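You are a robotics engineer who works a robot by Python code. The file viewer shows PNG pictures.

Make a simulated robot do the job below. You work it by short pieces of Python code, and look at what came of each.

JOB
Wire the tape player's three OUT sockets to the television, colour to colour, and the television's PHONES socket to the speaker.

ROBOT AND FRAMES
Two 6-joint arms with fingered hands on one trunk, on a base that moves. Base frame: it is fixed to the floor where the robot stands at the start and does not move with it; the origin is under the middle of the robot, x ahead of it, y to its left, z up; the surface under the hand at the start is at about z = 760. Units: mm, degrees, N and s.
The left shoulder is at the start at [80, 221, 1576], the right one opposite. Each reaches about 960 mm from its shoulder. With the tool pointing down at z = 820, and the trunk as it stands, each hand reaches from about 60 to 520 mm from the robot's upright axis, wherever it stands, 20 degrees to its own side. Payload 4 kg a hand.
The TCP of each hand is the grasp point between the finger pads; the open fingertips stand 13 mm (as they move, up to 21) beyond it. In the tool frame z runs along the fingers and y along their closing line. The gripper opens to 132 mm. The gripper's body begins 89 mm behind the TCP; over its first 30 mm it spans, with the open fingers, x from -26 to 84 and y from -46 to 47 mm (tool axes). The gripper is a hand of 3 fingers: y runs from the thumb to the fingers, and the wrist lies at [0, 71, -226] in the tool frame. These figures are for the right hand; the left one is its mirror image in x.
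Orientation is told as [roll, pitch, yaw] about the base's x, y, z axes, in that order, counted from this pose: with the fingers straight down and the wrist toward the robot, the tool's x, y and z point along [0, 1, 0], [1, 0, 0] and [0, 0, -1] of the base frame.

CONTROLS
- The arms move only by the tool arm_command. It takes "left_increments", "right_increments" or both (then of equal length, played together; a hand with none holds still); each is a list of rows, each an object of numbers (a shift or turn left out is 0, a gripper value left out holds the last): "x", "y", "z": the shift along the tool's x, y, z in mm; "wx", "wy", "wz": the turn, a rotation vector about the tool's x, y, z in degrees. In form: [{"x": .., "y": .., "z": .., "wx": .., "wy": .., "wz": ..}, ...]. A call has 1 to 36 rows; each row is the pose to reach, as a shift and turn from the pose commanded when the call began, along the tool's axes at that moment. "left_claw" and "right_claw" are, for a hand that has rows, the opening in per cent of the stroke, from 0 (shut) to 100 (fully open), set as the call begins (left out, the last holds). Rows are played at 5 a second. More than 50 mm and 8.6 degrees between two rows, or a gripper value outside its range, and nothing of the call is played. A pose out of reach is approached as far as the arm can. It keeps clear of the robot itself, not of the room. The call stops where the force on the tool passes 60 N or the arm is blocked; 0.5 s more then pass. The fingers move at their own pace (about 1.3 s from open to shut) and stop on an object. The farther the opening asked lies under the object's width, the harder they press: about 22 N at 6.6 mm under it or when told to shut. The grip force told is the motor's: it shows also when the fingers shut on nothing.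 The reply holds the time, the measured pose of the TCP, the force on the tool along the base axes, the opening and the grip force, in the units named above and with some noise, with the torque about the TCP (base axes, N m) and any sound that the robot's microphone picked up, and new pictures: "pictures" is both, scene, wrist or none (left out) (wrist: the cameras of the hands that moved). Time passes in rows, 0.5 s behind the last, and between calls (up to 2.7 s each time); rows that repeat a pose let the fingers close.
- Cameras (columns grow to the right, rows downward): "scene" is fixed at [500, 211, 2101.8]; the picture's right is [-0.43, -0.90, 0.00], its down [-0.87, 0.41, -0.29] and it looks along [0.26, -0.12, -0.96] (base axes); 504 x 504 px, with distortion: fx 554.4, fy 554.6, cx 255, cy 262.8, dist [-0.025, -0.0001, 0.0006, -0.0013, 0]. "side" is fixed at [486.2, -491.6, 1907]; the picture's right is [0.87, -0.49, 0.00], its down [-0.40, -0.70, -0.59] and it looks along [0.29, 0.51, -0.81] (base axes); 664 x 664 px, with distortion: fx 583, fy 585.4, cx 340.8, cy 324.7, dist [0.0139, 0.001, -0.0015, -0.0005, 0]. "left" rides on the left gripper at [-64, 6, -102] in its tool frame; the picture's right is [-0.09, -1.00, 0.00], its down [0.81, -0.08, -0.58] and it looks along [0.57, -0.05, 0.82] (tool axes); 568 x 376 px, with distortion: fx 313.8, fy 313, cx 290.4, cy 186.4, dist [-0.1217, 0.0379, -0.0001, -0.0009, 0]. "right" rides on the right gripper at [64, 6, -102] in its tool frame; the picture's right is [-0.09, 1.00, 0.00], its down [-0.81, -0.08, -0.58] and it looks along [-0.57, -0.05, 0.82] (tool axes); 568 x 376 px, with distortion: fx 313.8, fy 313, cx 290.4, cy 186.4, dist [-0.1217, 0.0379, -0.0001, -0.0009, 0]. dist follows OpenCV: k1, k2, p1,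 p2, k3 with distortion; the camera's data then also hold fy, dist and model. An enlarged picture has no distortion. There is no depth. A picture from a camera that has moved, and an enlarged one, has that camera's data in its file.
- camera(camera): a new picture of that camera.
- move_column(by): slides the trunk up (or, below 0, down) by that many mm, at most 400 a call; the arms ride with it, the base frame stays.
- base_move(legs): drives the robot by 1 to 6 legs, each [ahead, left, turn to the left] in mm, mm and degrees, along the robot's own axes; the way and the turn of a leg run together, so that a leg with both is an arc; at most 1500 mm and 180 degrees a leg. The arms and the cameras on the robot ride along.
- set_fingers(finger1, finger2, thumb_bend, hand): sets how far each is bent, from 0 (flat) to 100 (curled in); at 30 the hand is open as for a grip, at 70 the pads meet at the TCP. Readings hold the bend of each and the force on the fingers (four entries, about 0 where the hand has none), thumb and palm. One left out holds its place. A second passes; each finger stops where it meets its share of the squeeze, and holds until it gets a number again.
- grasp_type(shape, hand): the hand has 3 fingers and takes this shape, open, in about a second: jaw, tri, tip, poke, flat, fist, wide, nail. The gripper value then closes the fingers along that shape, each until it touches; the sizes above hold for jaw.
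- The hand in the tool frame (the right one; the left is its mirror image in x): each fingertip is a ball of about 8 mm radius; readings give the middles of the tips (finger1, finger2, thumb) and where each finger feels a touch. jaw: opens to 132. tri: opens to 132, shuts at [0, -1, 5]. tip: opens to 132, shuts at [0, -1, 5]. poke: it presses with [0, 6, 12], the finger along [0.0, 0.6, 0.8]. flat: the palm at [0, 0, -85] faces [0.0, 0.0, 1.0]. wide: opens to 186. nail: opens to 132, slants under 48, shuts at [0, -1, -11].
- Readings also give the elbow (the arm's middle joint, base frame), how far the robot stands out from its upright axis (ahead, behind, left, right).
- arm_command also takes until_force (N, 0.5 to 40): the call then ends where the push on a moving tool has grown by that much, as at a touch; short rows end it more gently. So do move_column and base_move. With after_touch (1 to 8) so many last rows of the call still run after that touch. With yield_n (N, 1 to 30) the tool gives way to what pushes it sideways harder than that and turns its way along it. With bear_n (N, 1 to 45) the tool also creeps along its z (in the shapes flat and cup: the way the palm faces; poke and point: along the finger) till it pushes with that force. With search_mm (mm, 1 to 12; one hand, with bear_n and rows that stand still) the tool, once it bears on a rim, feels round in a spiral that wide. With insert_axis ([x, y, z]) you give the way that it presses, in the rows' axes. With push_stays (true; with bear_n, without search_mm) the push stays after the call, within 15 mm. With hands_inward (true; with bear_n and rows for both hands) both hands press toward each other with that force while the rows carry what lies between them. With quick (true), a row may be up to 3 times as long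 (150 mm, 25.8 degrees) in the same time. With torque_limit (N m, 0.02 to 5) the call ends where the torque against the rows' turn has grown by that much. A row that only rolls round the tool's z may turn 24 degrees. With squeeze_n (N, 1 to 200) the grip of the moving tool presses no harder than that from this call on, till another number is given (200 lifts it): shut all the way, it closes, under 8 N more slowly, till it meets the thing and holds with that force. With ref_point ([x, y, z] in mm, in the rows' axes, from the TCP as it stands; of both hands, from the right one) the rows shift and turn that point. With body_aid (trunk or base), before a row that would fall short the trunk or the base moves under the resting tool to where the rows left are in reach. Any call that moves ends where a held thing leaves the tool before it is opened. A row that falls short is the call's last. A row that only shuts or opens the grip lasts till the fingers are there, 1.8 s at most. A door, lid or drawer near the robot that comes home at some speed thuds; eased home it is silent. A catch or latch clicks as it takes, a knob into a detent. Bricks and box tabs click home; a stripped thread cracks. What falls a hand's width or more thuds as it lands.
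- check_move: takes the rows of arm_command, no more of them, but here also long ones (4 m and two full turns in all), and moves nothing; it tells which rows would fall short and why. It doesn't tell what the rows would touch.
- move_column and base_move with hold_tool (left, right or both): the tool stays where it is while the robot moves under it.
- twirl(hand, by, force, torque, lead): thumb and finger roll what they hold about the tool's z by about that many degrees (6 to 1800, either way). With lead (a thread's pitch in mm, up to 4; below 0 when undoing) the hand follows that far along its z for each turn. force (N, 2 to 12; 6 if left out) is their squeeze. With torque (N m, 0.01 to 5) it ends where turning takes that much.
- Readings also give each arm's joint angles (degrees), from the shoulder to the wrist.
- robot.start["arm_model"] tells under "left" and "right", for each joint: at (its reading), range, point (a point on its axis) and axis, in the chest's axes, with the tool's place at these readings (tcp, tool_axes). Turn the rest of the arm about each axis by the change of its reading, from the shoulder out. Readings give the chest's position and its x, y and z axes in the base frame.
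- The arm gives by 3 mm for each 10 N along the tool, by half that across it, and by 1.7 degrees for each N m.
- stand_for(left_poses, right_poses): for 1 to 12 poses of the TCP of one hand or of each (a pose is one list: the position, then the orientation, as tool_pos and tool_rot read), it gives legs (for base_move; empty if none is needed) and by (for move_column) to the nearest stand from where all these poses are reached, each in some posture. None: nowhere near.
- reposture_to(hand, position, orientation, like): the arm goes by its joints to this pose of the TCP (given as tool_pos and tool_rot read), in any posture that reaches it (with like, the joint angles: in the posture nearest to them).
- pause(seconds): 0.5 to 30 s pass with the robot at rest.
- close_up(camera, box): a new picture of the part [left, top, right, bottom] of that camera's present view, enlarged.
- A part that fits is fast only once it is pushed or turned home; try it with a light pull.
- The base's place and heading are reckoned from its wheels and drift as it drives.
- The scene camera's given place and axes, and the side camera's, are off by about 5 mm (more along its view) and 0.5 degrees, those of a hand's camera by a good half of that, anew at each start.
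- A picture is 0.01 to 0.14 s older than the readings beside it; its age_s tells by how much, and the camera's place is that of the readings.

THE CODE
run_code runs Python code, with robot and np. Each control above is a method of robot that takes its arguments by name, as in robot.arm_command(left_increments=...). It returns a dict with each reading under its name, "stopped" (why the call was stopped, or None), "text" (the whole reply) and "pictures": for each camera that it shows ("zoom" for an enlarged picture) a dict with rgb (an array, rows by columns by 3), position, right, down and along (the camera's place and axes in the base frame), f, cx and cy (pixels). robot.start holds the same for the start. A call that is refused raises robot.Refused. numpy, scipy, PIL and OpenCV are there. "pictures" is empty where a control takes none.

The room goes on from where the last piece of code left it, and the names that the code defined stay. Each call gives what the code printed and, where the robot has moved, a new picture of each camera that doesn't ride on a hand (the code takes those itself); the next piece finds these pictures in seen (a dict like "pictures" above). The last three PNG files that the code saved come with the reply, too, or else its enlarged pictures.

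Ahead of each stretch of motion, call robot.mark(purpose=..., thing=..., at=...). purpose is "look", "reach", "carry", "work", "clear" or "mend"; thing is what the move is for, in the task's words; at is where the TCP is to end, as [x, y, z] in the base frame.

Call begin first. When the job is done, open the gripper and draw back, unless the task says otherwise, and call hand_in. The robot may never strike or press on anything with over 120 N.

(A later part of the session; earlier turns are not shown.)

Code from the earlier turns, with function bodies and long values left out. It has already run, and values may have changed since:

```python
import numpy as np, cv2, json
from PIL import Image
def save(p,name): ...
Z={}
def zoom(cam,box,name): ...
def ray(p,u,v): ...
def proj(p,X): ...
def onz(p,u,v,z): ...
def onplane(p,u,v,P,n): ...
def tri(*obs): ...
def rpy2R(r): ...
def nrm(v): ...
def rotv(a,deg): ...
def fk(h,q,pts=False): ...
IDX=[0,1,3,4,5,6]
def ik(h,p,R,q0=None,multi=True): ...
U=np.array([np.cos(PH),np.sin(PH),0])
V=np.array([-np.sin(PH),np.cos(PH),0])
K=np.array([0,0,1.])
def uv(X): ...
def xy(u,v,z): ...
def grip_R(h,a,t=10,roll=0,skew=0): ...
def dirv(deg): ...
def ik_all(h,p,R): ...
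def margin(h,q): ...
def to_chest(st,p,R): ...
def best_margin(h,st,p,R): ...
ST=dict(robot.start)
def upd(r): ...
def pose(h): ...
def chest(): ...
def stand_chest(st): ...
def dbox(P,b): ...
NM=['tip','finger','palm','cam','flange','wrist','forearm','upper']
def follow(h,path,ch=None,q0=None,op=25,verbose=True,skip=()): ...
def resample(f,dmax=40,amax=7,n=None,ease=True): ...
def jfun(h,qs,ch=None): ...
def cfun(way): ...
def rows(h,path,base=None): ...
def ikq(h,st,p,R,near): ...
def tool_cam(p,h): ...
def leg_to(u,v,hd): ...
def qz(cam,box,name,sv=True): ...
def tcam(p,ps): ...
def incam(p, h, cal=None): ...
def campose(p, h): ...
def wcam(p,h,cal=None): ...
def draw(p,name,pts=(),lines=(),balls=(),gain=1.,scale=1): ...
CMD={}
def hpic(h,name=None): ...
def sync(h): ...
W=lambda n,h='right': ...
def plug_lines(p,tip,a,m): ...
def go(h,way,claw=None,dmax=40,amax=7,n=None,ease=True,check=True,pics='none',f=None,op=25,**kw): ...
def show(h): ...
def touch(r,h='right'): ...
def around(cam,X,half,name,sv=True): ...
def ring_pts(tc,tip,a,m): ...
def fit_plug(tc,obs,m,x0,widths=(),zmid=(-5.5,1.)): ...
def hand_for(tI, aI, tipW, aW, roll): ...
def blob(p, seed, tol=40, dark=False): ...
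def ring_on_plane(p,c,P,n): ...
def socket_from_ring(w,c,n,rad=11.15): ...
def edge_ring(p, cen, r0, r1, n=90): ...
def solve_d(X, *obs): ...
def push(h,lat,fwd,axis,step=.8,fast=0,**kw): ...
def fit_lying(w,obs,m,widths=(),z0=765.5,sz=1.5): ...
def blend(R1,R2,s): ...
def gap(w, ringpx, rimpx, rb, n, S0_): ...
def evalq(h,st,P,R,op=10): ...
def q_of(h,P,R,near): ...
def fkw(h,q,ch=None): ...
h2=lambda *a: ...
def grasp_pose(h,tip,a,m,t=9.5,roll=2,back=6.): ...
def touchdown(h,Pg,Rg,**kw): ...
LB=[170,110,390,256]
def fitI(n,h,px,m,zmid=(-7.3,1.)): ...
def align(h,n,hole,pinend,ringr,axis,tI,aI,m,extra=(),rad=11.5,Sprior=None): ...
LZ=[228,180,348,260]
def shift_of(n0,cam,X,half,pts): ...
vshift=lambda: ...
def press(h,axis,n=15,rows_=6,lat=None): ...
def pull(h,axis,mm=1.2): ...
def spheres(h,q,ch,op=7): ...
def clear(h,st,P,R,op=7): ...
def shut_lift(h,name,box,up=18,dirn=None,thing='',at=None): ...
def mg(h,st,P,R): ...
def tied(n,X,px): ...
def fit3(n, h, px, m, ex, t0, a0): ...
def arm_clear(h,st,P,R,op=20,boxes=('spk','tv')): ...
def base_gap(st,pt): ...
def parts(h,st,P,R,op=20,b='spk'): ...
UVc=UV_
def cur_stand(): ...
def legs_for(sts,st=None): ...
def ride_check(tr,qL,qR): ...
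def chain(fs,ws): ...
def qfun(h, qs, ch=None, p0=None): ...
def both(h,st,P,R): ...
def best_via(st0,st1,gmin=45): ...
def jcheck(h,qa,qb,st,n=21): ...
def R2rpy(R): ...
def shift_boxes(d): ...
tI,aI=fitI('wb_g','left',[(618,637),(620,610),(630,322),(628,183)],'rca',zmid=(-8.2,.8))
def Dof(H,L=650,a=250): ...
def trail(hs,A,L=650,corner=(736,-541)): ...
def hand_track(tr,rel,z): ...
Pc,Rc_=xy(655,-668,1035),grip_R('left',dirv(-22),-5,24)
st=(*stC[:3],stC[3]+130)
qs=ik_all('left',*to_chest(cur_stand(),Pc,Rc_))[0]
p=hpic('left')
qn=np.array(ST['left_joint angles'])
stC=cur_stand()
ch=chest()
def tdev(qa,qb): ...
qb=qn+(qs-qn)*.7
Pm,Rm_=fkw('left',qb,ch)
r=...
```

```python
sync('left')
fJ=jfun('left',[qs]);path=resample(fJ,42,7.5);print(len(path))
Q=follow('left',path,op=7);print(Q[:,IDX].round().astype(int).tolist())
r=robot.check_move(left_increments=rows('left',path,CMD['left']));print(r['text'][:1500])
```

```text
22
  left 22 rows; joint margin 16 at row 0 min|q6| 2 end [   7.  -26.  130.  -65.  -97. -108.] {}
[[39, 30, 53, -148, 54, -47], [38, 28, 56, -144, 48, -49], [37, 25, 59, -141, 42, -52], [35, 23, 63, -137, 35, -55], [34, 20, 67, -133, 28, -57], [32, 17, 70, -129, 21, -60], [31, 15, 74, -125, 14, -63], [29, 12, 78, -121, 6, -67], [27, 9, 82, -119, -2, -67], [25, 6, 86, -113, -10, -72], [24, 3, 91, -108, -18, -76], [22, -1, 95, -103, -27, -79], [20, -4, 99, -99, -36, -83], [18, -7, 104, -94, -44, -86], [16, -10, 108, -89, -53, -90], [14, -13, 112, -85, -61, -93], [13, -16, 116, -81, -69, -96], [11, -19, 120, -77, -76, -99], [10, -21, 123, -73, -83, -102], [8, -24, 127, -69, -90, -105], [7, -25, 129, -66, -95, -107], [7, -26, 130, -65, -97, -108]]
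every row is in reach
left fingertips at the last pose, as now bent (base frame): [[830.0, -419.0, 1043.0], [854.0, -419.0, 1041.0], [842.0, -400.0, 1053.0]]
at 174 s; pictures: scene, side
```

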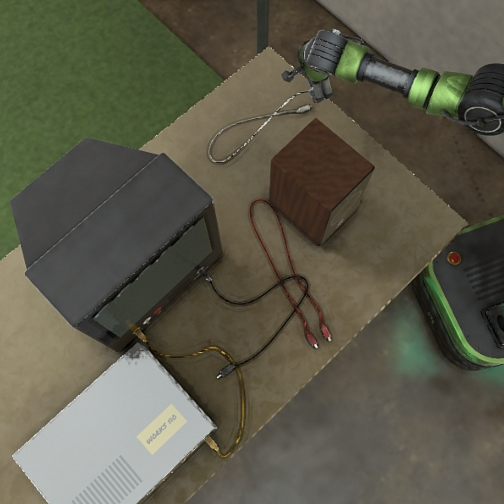

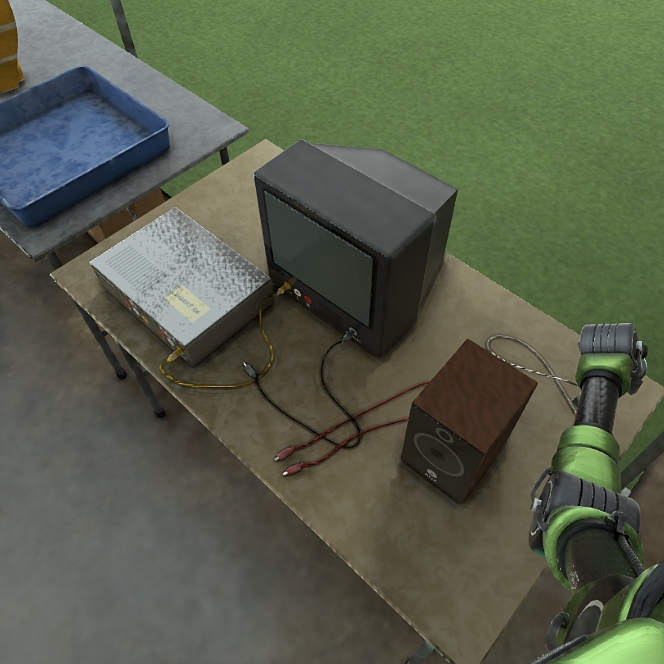

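```python
r=go('left',[],f=fJ,dmax=42,amax=7.5,op=7,check=False)
print(cur_stand())
qz('side',[400,280,664,544],'s_a')
```

```text
left uv [ 651.94 -667.43 1036.3 ] rpy [-4.8, 23.7, -91.6] F [ 0.   0.  -0.3] M [ 0.01 -0.01 -0.04] open 6.1 grip 22.1 q [6.2, -27.0, 0.0, 131.4, -64.9, -97.5, -107.3]
   tips [[-12.3, 11.2, -10.8], [11.8, 11.1, -11.3], [0.4, -11.1, -12.6]] ff [11.0, 8.7, 0.0, 0.1, 18.1, 0.1] stopped 
   ['left_touch: [[-8.3, 5.6, -6.3], [7.9, 4.4, -5.1], [0.5, -6.0, -9.3]]']
(np.float64(254.38748780279397), np.float64(-918.8170960802718), -25.3, -58.59999999999991)
at 179 s; pictures: scene, side, s_a.png
```

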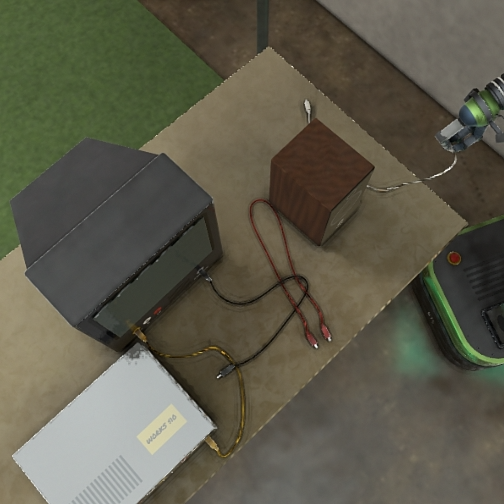

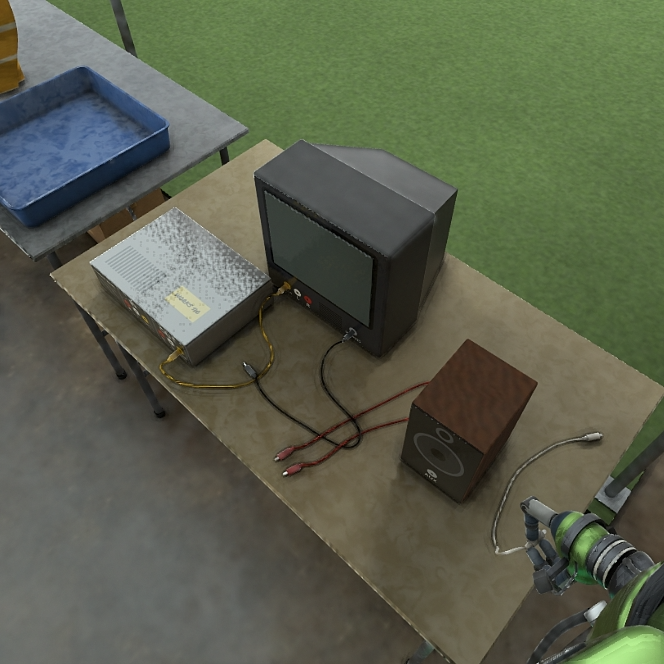

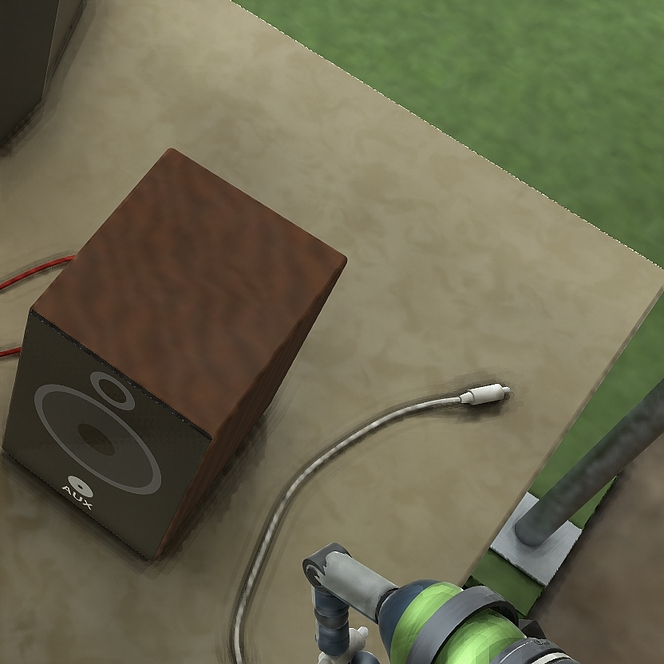

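```python
p=qz('left',LB,'wb_c',False);draw(incam(p,'left'),'o.png',gain=1.1,scale=2)
P,R=sync('left');stC=cur_stand();rear=uv(P+R@(tI-aI*47));rel=(rotv(K,-stC[2])@(rear-[stC[0],stC[1],0]))[:2];print(rear,rel)
A0=uv(onz(Z['s_a'],461,401,771.3))[:2]+[2,14.4];print('A rear',A0)
for ub in(120,150,170):
  for end in[(300,-255,0),(290,-275,0)]:
    legs,tr=legs_for([(ub+10,-870,-21),(ub,-600,0),(ub,-330,0),end]);hs=hand_track(tr,rel,rear[2]);hs=np.r_[hs,[[557,171,805]]]
    T_=trail(hs,A0);d=T_[-1]-T_[np.where(np.linalg.norm(T_-T_[-1],axis=1)>25)[0][-1]]
    print(ub,end,'hand',hs[-2].round(),'A rear',T_[-1].round(),'theta %.0f'%np.degrees(np.arctan2(-d[1],-d[0])),ride_check(tr,ST['left_joint angles'],ST['right_joint angles']))
```

```text
[ 633.9  -664.65 1046.87] [234.49 391.98]
A rear [1023.62 -659.11]
120 (300, -255, 0) hand [ 534.  137. 1047.] A rear [ 620. -382.] theta -65 {'leg': 49, 'left:spk': (145, 0), 'right:wall': (104, 0), 'right:spk': (132, 47)}
120 (290, -275, 0) hand [ 524.  117. 1047.] A rear [ 622. -391.] theta -59 {'leg': 49, 'left:spk': (145, 0), 'right:wall': (104, 0)}
150 (300, -255, 0) hand [ 534.  137. 1047.] A rear [ 633. -379.] theta -68 {'leg': 44, 'left:spk': (144, 0), 'right:wall': (102, 0), 'right:spk': (132, 47)}
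150 (290, -275, 0) hand [ 524.  117. 1047.] A rear [ 638. -396.] theta -61 {'leg': 44, 'left:spk': (144, 0), 'right:wall': (102, 0)}
170 (300, -255, 0) hand [ 534.  137. 1047.] A rear [ 641. -378.] theta -74 {'leg': 39, 'left:spk': (143, 0), 'right:wall': (101, 0), 'right:spk': (132, 47)}
170 (290, -275, 0) hand [ 524.  117. 1047.] A rear [ 646. -395.] theta -66 {'leg': 39, 'left:spk': (143, 0), 'right:wall': (101, 0)}
at 179 s; pictures: o.png
```

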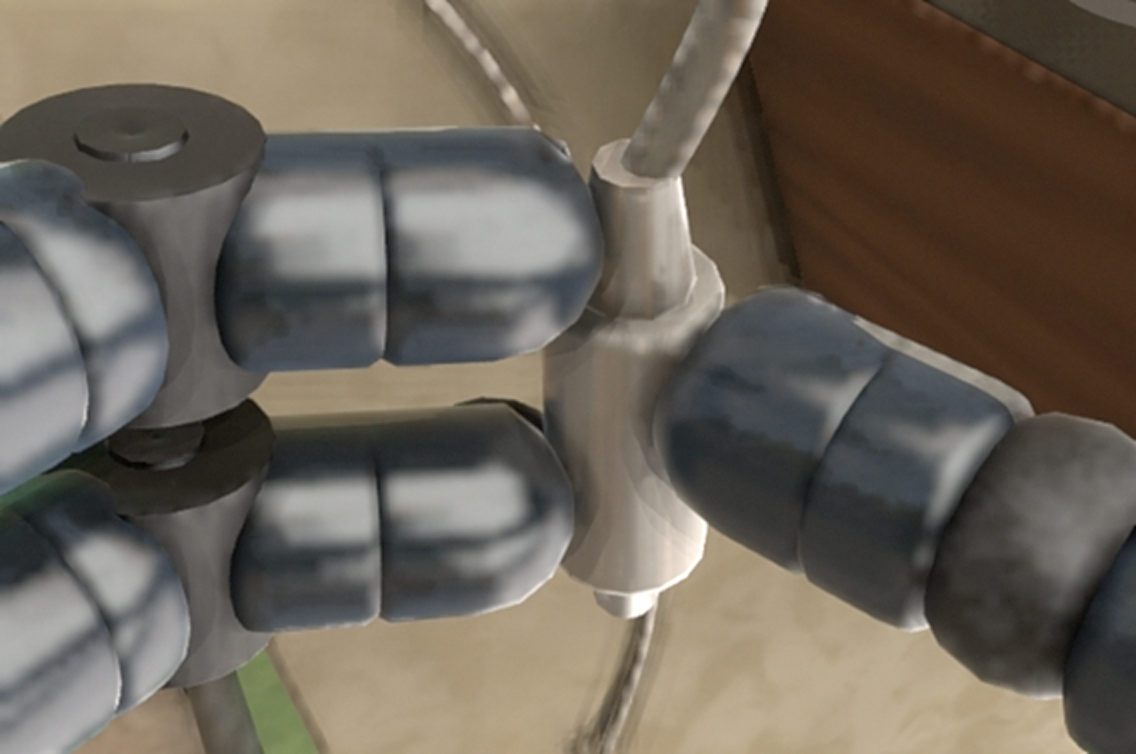

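```python
legs,tr=legs_for([(150,-870,-21),(140,-600,0),(145,-335,0),(295,-262,0)]);print(np.round(legs),ride_check(tr,ST['left_joint angles'],ST['right_joint angles']))
r=upd(robot.base_move(legs=legs,until_force=5));print(r['stopped'],cur_stand());show('left');touch(r,'left')
```

```text
[[-115.    4.    4.]
 [ -59.  265.   21.]
 [   5.  265.    0.]
 [ 150.   73.    0.]] {'leg': 46, 'left:spk': (144, 0), 'right:wall': (103, 0), 'right:spk': (140, 47)}
stopped in leg 3: the force on the tool changed by as much as was asked; the commanded pose now lies on the row's line, as far along as the tool got (np.float64(135.8852194723012), np.float64(-493.85881295058874), 0.0, -58.5)
left uv [ 394.86  -96.04 1035.5 ] rpy [-4.8, 23.8, -66.4] F [ 1.38 -0.29  0.5 ] M [-0.   -0.03  0.  ] open 5.6 grip 21.8 q [5.8, -26.9, 0.0, 131.2, -65.0, -97.7, -107.0]
   tips [[-11.5, 10.0, -11.4], [11.9, 11.4, -10.9], [0.0, -7.9, -14.6]] ff [10.4, 9.9, 0.0, 0.1, 17.1, 0.1] stopped stopped in leg 3: the force on the tool changed by as much as was asked; the commanded pose now lies on the row's line, as far along as the tool got
   ['left_touch: [[-9.3, 5.4, -5.6], [10.2, 6.7, -7.6], [0.9, -4.8, -10.0]]']
at 192 s; pictures: scene, side
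```

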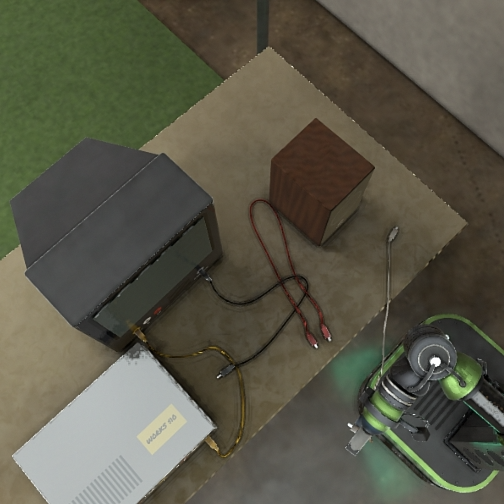

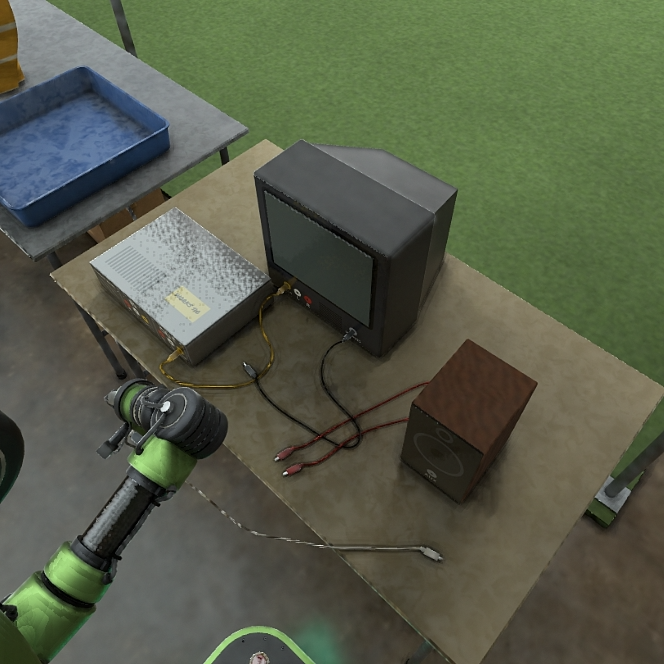

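```python
p=qz('left',LB,'wb_e',False);draw(incam(p,'left'),'o.png',gain=1.1,scale=2)
old=Z['s_aux'];new=around('side',xy(740,-474,804),22,'s_aux2',False)
Image.fromarray(np.hstack([old['rgb'],new['rgb']])).save('cmp.png')
p=qz('side',[240,440,480,620],'s_a')
```

```text
at 192 s; pictures: o.png, cmp.png, s_a.png
```

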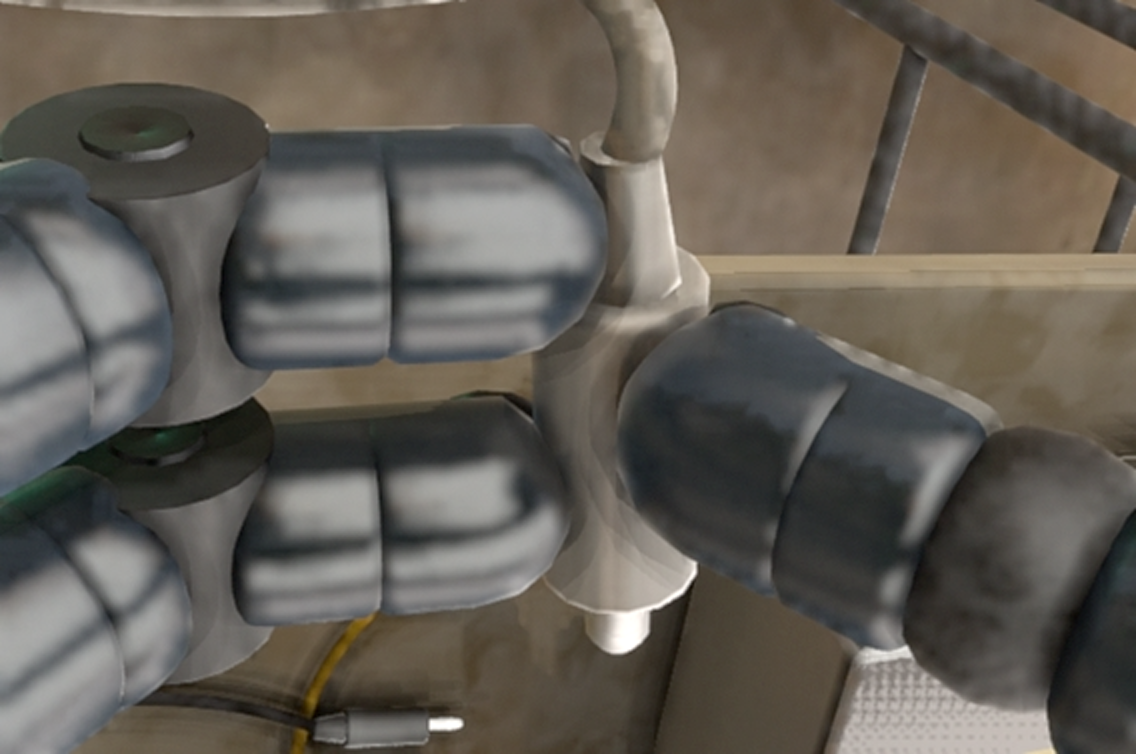

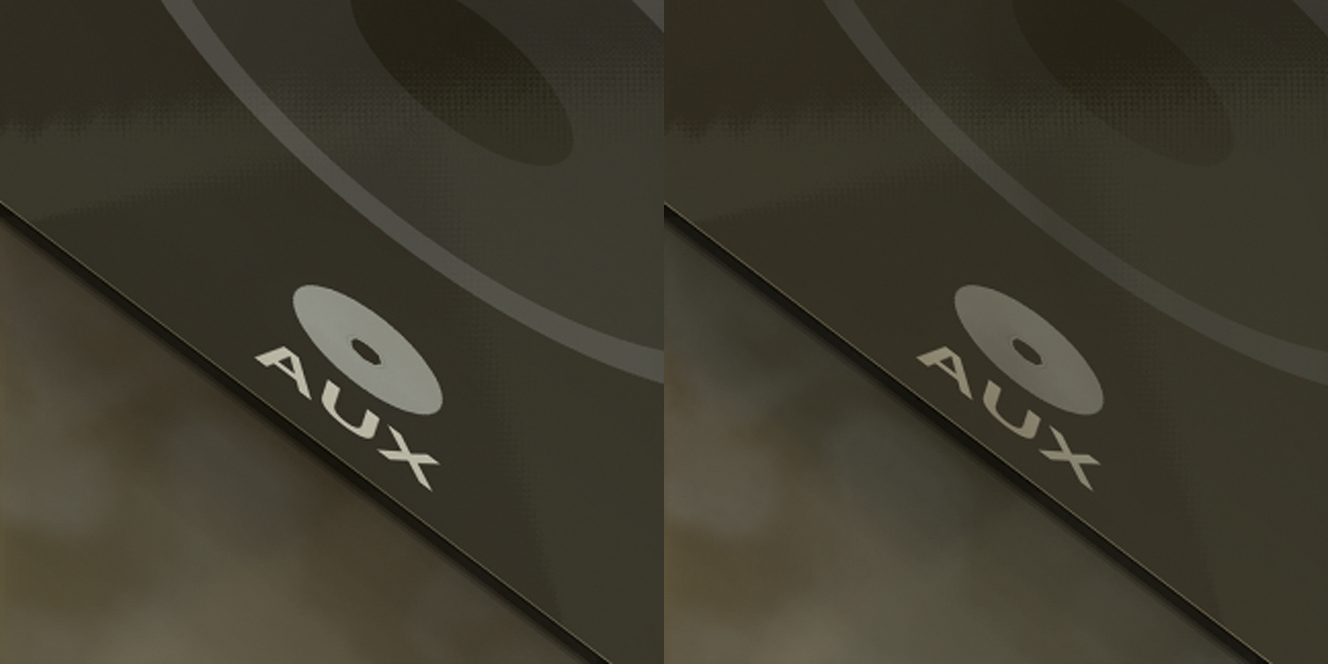

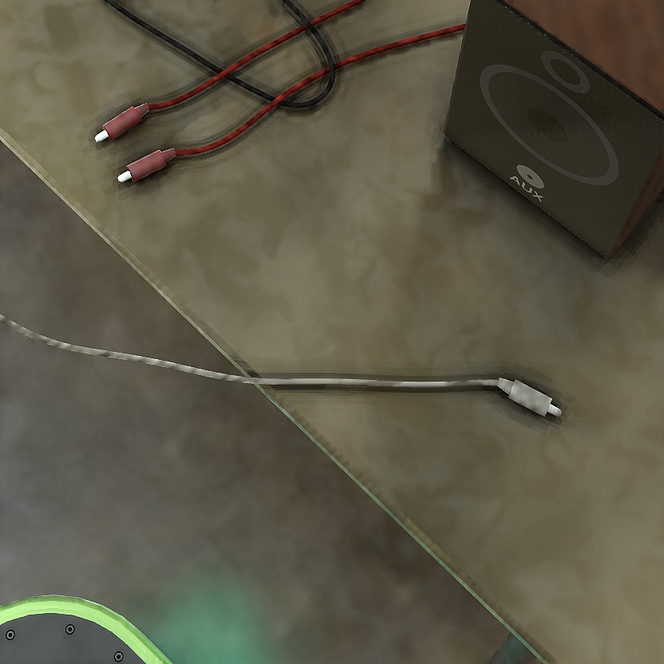

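```python
print('A rear',uv(onz(Z['s_a'],501,383,771.3)),'tip',uv(onz(Z['s_a'],561,413,771.3)))
legs,tr=legs_for([(292,-268,0)]);print(np.round(legs),ride_check(tr,ST['left_joint angles'],ST['right_joint angles']))
r=upd(robot.base_move(legs=legs));print(r['stopped'],cur_stand());show('left');touch(r,'left')
p=hpic('left','lv0');draw(p,'o.png',gain=1.1,scale=2)
```

```text
A rear [ 620.78 -544.22  771.3 ] tip [ 631.09 -586.48  771.3 ]
[[156. 226.   0.]] {'leg': 97, 'right:spk': (146, 11)}
None (np.float64(292.09417393196543), np.float64(-268.17502410739655), 0.1999999999999993, -58.200000000000045)
left uv [ 549.02  129.85 1034.7 ] rpy [-4.9, 23.7, -66.4] F [-0.16 -0.15 -0.2 ] M [0.02 0.03 0.01] open 4.6 grip 22.6 q [5.8, -26.9, 0.0, 131.2, -64.9, -97.7, -107.1]
   tips [[-11.7, 10.2, -10.4], [11.9, 11.4, -10.9], [0.3, -8.1, -16.2]] ff [8.0, 8.2, 0.1, 0.0, 16.2, 0.0] stopped 
   ['left_touch: [[-8.0, 5.0, -3.2], [7.8, 6.2, -3.4], [0.5, -5.1, -8.0]]']
at 195 s; pictures: scene, side, o.png
```

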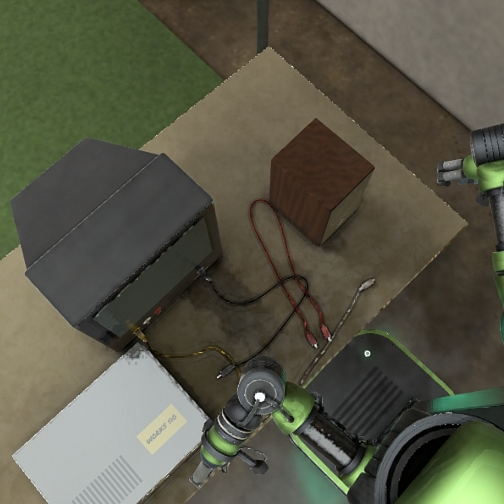

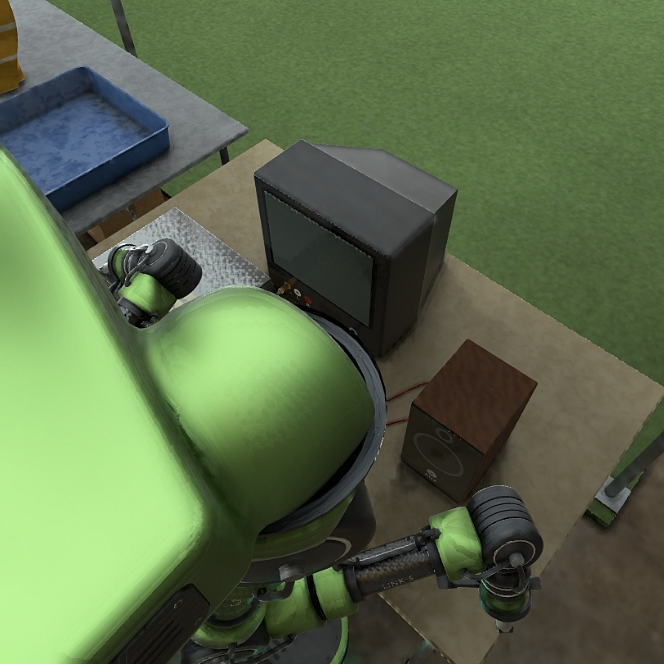

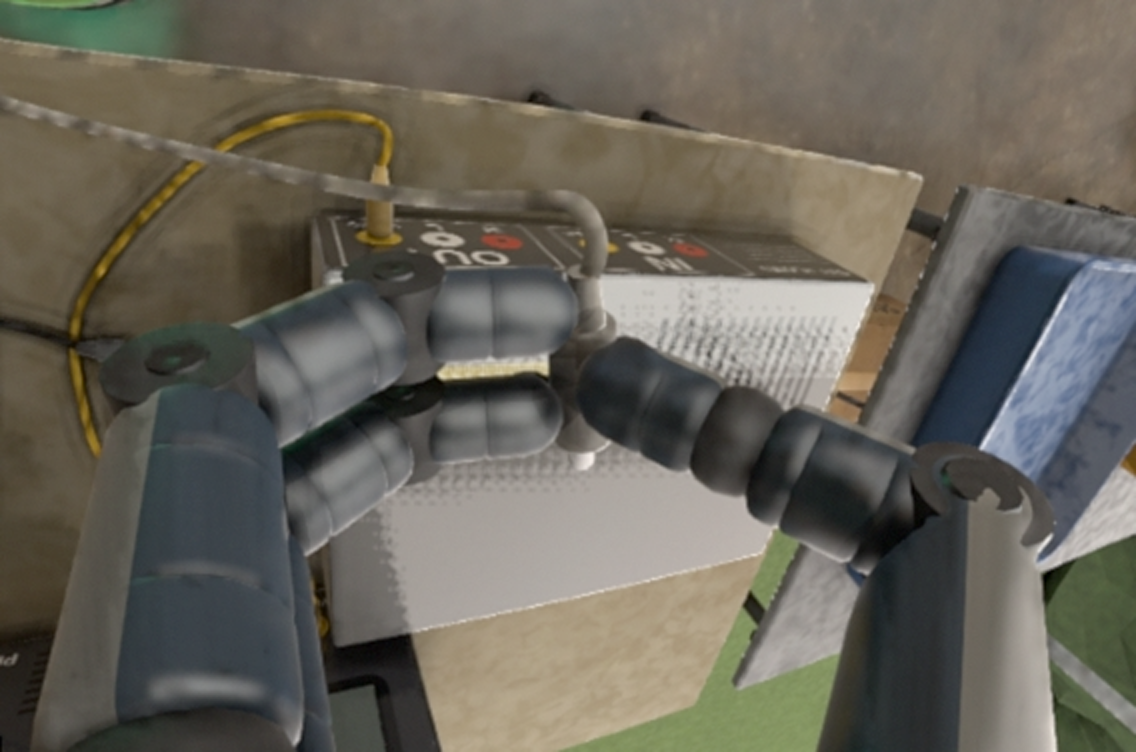

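```python
p=qz('left',LB,'wb_f',False);draw(incam(p,'left'),'o.png',gain=1.2,scale=2)
p=qz('left',[160,70,310,170],'lv1',False);draw(p,'o2.png',gain=1.2,scale=2)
qz('scene',[180,260,400,480],'c_a')
```

```text
at 195 s; pictures: o.png, o2.png, c_a.png
```

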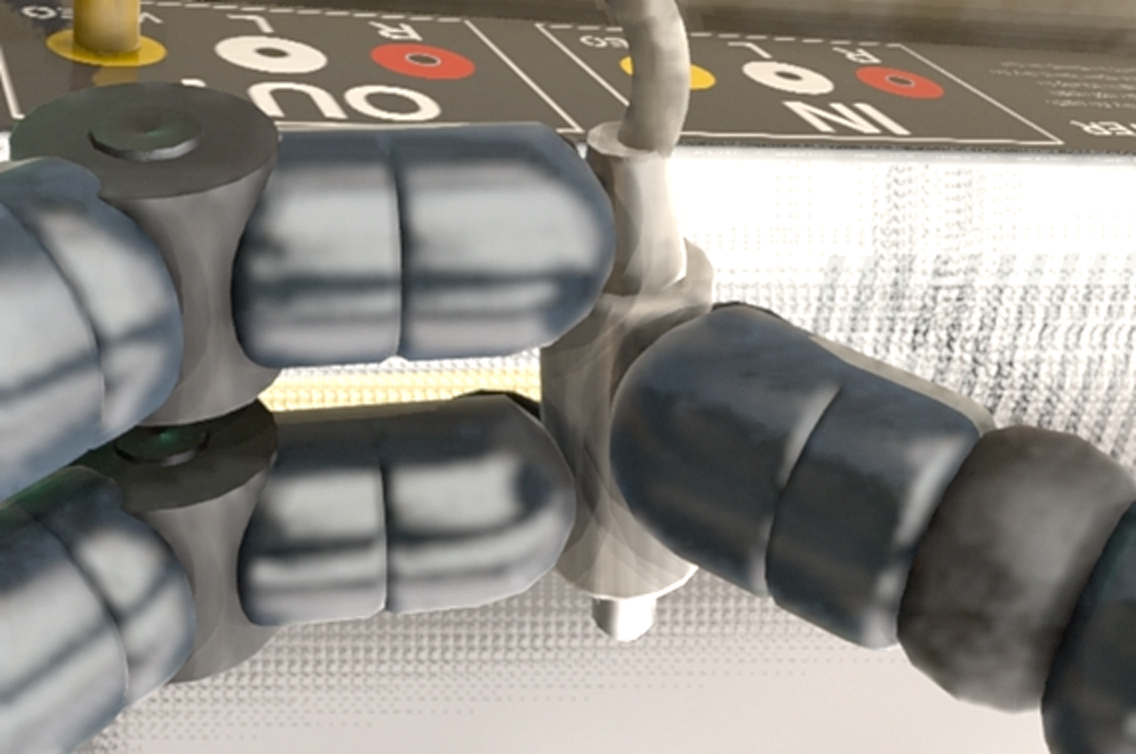

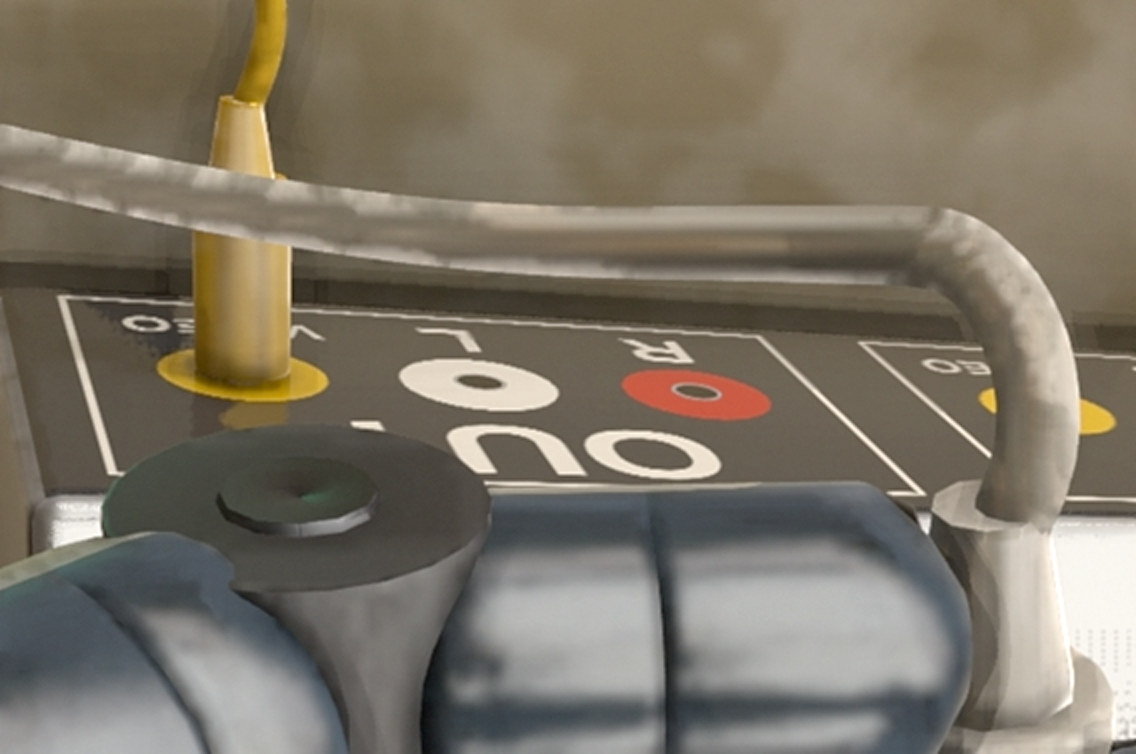

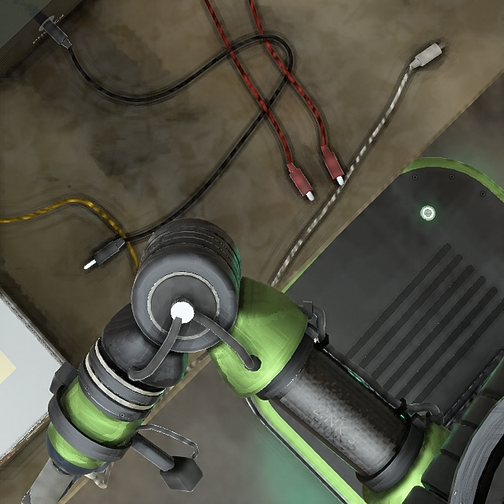

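```python
tI,aI=fitI('wb_f','left',[(623,641),(622,598),(634,294),(628,156)],'rca',zmid=(-6.2,1.))
w=W('lv1','left');SvW=onz(w,*h2(480,382),804.3);SvR=onz(w,*h2(696,392),804.3);print(uv(SvW),uv(SvR))
shift_boxes(np.array([uv(SvW)[0]-605.4,uv(SvW)[1]-160.7,0]))
P0,R0_=sync('left')
P2,R2=hand_for(tI,aI,SvW-UVc*13+K*1,UVc,-28)
P1=P2+K*55-U*4+V*8;R1=blend(R0_,R2,.62)
path=resample(cfun([(P0,R0_),(P1,R1),(P2,R2)]),42,7.5);Q=follow('left',path,op=5);print([uv(p[0]).round().tolist() for p in path])
def ycheck(h,path,Q,segs,op=6):
    # gap between the finger model and plugs that are already in
    o=[]
    for a,b in segs:
        best=(1e9,)
        for i,q in enumerate(Q):
            S=spheres(h,q,chest(),op);S[:,:3]+=path[i][0]-fkw(h,q)[0];d=b-a;t=np.clip((S[:,:3]-a)@d/(d@d),0,1);e=np.linalg.norm(S[:,:3]-a-np.outer(t,d),axis=1)-S[:,3]-6.5
            if e.min()<best[0]: best=(round(e.min(),1),i,NM[int(S[e.argmin(),4])])
        o.append(best)
    return o
SvY=SvW-(SvR-SvW);segY=[(SvY,SvY-UVc*37)]
print(ycheck('left',path,Q,segY))
for roll in(-22,-28,-34,-40):
    pp=[hand_for(tI,aI,SvW+UVc*10,UVc,roll)];QQ=follow('left',pp,op=5,q0=Q[-1]);print(roll,ycheck('left',pp,QQ,segY),ycheck('left',pp,QQ,segY,19))
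```

```text
tip [29.11 -2.52 -6.28] nose-down 0.2 yaw -4.6 mid [ 0.   -0.17 -6.41] res [-0.   0.4  0.7 -0.7 -2.1  0.3  1.4 -0.1 -0.2]
   front finger 7.8 behind the face; rear finger 5.1 beyond the rim
[604.25 160.26 804.3 ] [605.34 194.36 804.3 ]
  left 9 rows; joint margin 19 at row 0 min|q6| 65 end [  53.   -8.   86.   -5.  -66. -147.] {'vcr:tip': (21, 8), 'vcr:finger': (22, 7), 'table:tip': (39, 8), 'table:finger': (38, 8)}
[[550.0, 137.0, 1013.0], [552.0, 148.0, 973.0], [555.0, 157.0, 934.0], [557.0, 163.0, 896.0], [558.0, 166.0, 863.0], [558.0, 166.0, 838.0], [560.0, 163.0, 818.0], [561.0, 160.0, 805.0], [562.0, 158.0, 800.0]]
[(np.float64(11.8), 8, 'tip')]
  left 1 rows; joint margin 33 at row 0 min|q6| 63 end [  47.   -9.   87.  -11.  -63. -139.] {'vcr:tip': (-2, 0), 'vcr:finger': (-1, 0), 'table:tip': (39, 0), 'table:finger': (41, 0)}
-22 [(np.float64(8.7), 0, 'tip')] [(np.float64(6.3), 0, 'tip')]
  left 1 rows; joint margin 29 at row 0 min|q6| 66 end [  49.   -6.   83.   -6.  -66. -143.] {'vcr:tip': (-2, 0), 'vcr:finger': (-1, 0), 'table:tip': (38, 0), 'table:finger': (37, 0)}
-28 [(np.float64(11.2), 0, 'tip')] [(np.float64(9.0), 0, 'tip')]
  left 1 rows; joint margin 25 at row 0 min|q6| 70 end [  52.   -3.   79.   -1.  -70. -147.] {'vcr:tip': (-2, 0), 'vcr:finger': (-1, 0), 'table:tip': (35, 0), 'table:finger': (33, 0)}
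-34 [(np.float64(13.3), 0, 'tip')] [(np.float64(11.0), 0, 'tip')]
  left 1 rows; joint margin 22 at row 0 min|q6| 73 end [  54.    1.   74.    3.  -73. -150.] {'vcr:tip': (-2, 0), 'vcr:palm': (-6, 0), 'table:tip': (31, 0), 'table:finger': (29, 0)}
-40 [(np.float64(15.3), 0, 'tip')] [(np.float64(12.9), 0, 'tip')]
at 195 s; pictures: none, as the robot has not moved
```

```python
P2,R2=hand_for(tI,aI,SvW-UVc*10+K*1,UVc,-23)
P1=P2+K*55-U*4+V*8;R1=blend(R0_,R2,.62)
r=go('left',[(P1,R1),(P2,R2)],dmax=42,amax=7.5,op=5,check=False)
p=qz('left',LB,'wv_a',False);draw(incam(p,'left'),'o.png',gain=1.2,scale=2)
p=qz('left',LZ,'wv_g',False);draw(p,'o2.png',gain=1.2,scale=2)
around('scene',SvW-UVc*22,16,'c_g')
```

```text
left uv [552.63 142.69 989.  ] rpy [-4.3, 17.4, -67.4] F [-0.18 -0.79  0.5 ] M [-0.04 -0.02 -0.02] open 4.6 grip 21.7 q [14.9, -26.5, 0.0, 125.8, -56.6, -87.7, -107.4]
   tips [[-11.7, 10.2, -10.4], [11.9, 11.4, -10.9], [0.3, -8.1, -16.2]] ff [7.9, 8.1, 0.0, 0.0, 16.3, 0.1] stopped 
   ['left_touch: [[-8.1, 5.4, -4.4], [8.1, 6.0, -3.7], [-0.3, -5.2, -6.5]]']
at 196 s; pictures: scene, side, o.png, o2.png, c_g.png
```

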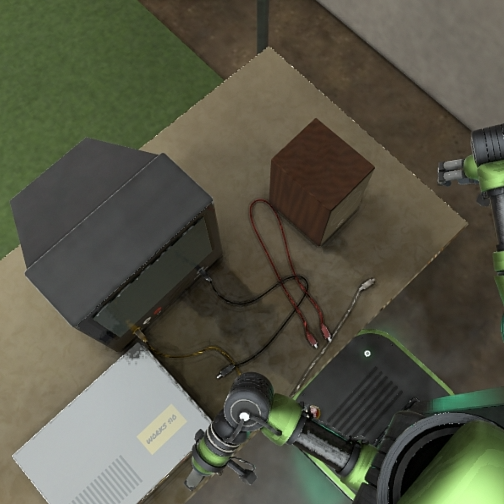

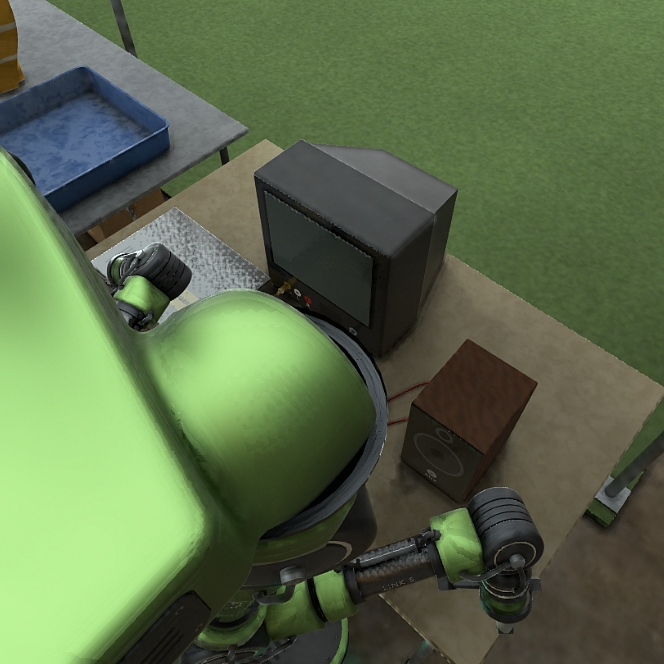

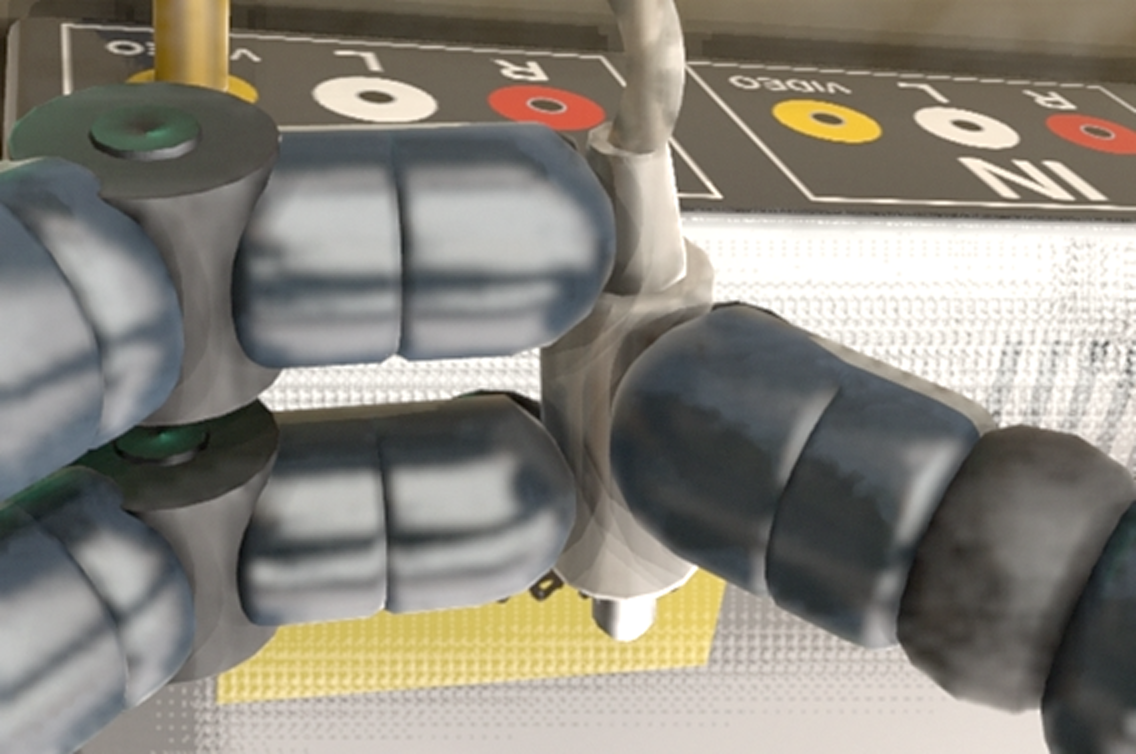

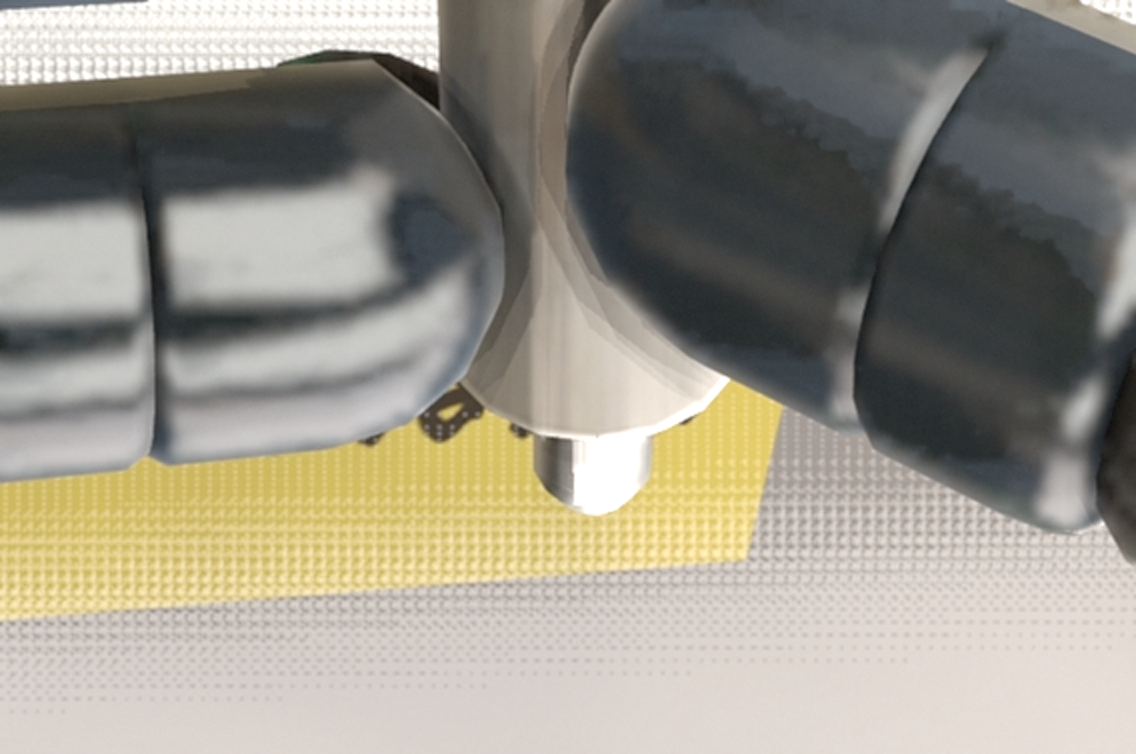

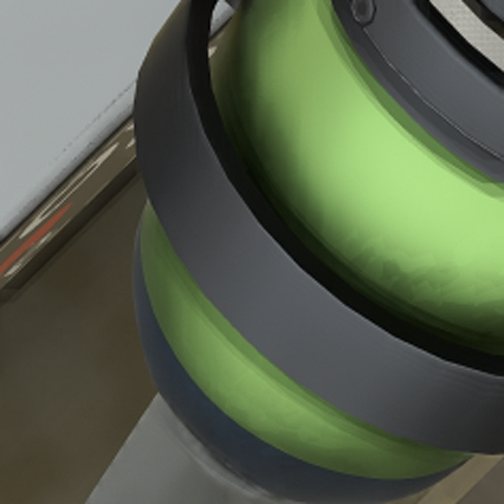

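```python
print('\n'.join(l[:220] for l in r['text'].split('\n') if not l.startswith('right')))
print(uv(P2),uv(P1),CMD['left'])
print(uv(sync('left')[0]))
```

```text
clock: 195.4
left_tool_pos: [470.5, 323.1, 989.0]
left_tool_rot: [-4.3, 17.4, -67.4]
left_force: [0.1, -0.8, 0.5]
left_moment: [-0.03, -0.03, -0.02]
left_opening: 4.6
left_finger_force: 21.7
left_shape: nail
left_bend: [74.0, 73.0, 57.0]
left_finger forces: [7.9, 8.1, 0.0, 0.0, 16.3, 0.1]
left_fingertips: [[-11.7, 10.2, -10.4], [11.9, 11.4, -10.9], [0.3, -8.1, -16.2]]
left_touch: [[-8.1, 5.4, -4.4], [8.1, 6.0, -3.7], [-0.3, -5.2, -6.5]]
left_joint angles: [14.9, -26.5, 0.0, 125.8, -56.6, -87.7, -107.4]
left_elbow: [258.9, 4.5, 1163.2]
left hand out of reach, approached as far as the arm can: row 2 (row 2: the arm would meet the robot's body; short by 11.0 mm and 1.0 degrees)
left joints allow a turn about the tool's z of: [0.0, -40.0]
trunk travel left (down, up): [-769.0, 71.0]
robot x, y, heading: [366.1, -152.3, 20.2]
stands out: [352.0, 290.0, 464.0, 456.0]
chest position: [367.9, -151.9, 1516.7]
chest axes: [[0.9382, 0.3462, -0.0008], [-0.3462, 0.9382, -0.0001], [0.0007, 0.0004, 1.0]]
[565.   158.63 799.47] [561.   166.63 854.47] None
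[552.42 143.66 988.12]
at 196 s; pictures: none, as the robot has not moved
```

```python
def touch(r,h='right'):
    L=[l for l in r['text'].split('\n') if l.startswith(h+'_touch') or l.startswith(h+'_mean') or ' hand ' in l[:12] or not(l.startswith('left') or l.startswith('right') or l.split(':')[0] in('clock','trunk travel left (down, up)','robot x, y, heading','stands out','chest position','chest axes') or l.startswith('stopped'))]
    print('  ',L)
def chk(h,path,base=None):
    t=robot.check_move(**{h+'_increments':rows(h,path,base or CMD[h])})['text'].split('\n');return ' | '.join(l[:260] for l in t if 'fingertips' not in l)
P0,R0_=sync('left')
for roll in(-24,-28):
    P2,R2=hand_for(tI,aI,SvW-UVc*10+K*1,UVc,roll)
    way=[(xy(560,165,935),blend(R0_,R2,.55)),(P2+K*45-U*3+V*8,blend(R0_,R2,.95)),(P2,R2)]
    path=resample(cfun([(P0,R0_)]+way),42,7.5);Q=follow('left',path,op=5);print(Q[:,[0,1,3]].round().tolist(),chk('left',path))
```

```text
left 8 rows; joint margin 22 at row 0 min|q6| 64 end [  51.  -10.   88.   -8.  -64. -144.] {'vcr:tip': (18, 7), 'vcr:finger': (19, 7), 'table:tip': (40, 7), 'table:finger': (40, 7)}
[[20.0, -25.0, 125.0], [29.0, -23.0, 123.0], [36.0, -21.0, 120.0], [42.0, -18.0, 116.0], [47.0, -15.0, 107.0], [51.0, -11.0, 97.0], [51.0, -10.0, 91.0], [51.0, -10.0, 88.0]] left hand would fall short: row 1, 2, 3, 4, 5, 6, 7, 8 (row 1: the arm would meet the robot's body; short by 9.0 mm and 4.0 degrees; another posture of the arm reaches the last pose; with body_aid the robot looks for a place from which the rows are in reach)
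  left 9 rows; joint margin 22 at row 0 min|q6| 67 end [  52.   -8.   85.   -5.  -67. -146.] {'vcr:tip': (18, 8), 'vcr:finger': (19, 8), 'table:tip': (39, 8), 'table:finger': (38, 8)}
[[20.0, -25.0, 125.0], [28.0, -23.0, 124.0], [35.0, -21.0, 122.0], [40.0, -19.0, 118.0], [45.0, -16.0, 112.0], [50.0, -13.0, 104.0], [53.0, -9.0, 94.0], [53.0, -8.0, 88.0], [52.0, -8.0, 85.0]] left hand would fall short: row 1, 2, 3, 4, 5, 6, 7, 8, 9 (row 1: the arm would meet the robot's body; short by 7.0 mm and 4.0 degrees; another posture of the arm reaches the last pose; with body_aid the robot looks for a place from which the rows are in reach
at 196 s; pictures: scene, side
```

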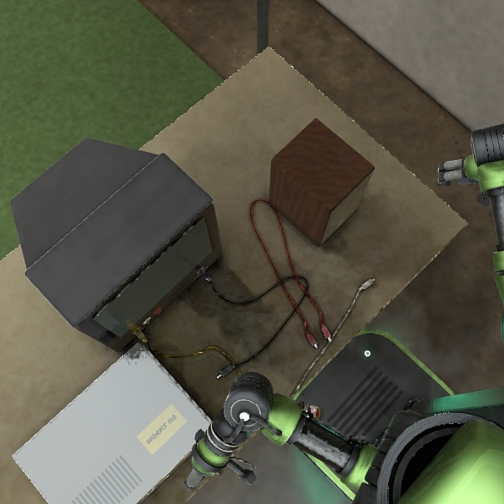

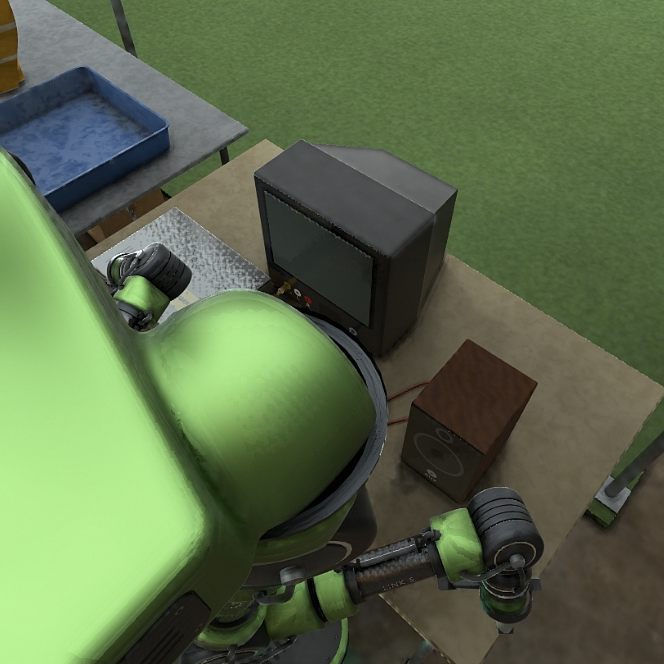

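```python
qn=np.array(ST['left_joint angles'])
def probe(h,qs):
    return chk(h,resample(jfun(h,qs),80,14,ease=False))
for q1 in(20,30,40,50,60):
    out=[]
    for q2 in(-24,-20,-16,-12,-8,-4,0):
        qa=qn.copy();qa[1]=0;qa[3]=110;qb=qa.copy();qb[0]=q1;qc=qb.copy();qc[1]=q2
        out.append((q2,'ok' if 'every row' in probe('left',[qa,qb,qc]) else 'X'))
    print(q1,out)
```

```text
20 [(-24, 'X'), (-20, 'ok'), (-16, 'ok'), (-12, 'ok'), (-8, 'ok'), (-4, 'ok'), (0, 'ok')]
30 [(-24, 'X'), (-20, 'ok'), (-16, 'ok'), (-12, 'ok'), (-8, 'ok'), (-4, 'ok'), (0, 'ok')]
40 [(-24, 'X'), (-20, 'ok'), (-16, 'ok'), (-12, 'ok'), (-8, 'ok'), (-4, 'ok'), (0, 'ok')]
50 [(-24, 'X'), (-20, 'ok'), (-16, 'ok'), (-12, 'ok'), (-8, 'ok'), (-4, 'ok'), (0, 'ok')]
60 [(-24, 'ok'), (-20, 'ok'), (-16, 'ok'), (-12, 'ok'), (-8, 'ok'), (-4, 'ok'), (0, 'ok')]
at 196 s; pictures: scene, side
```

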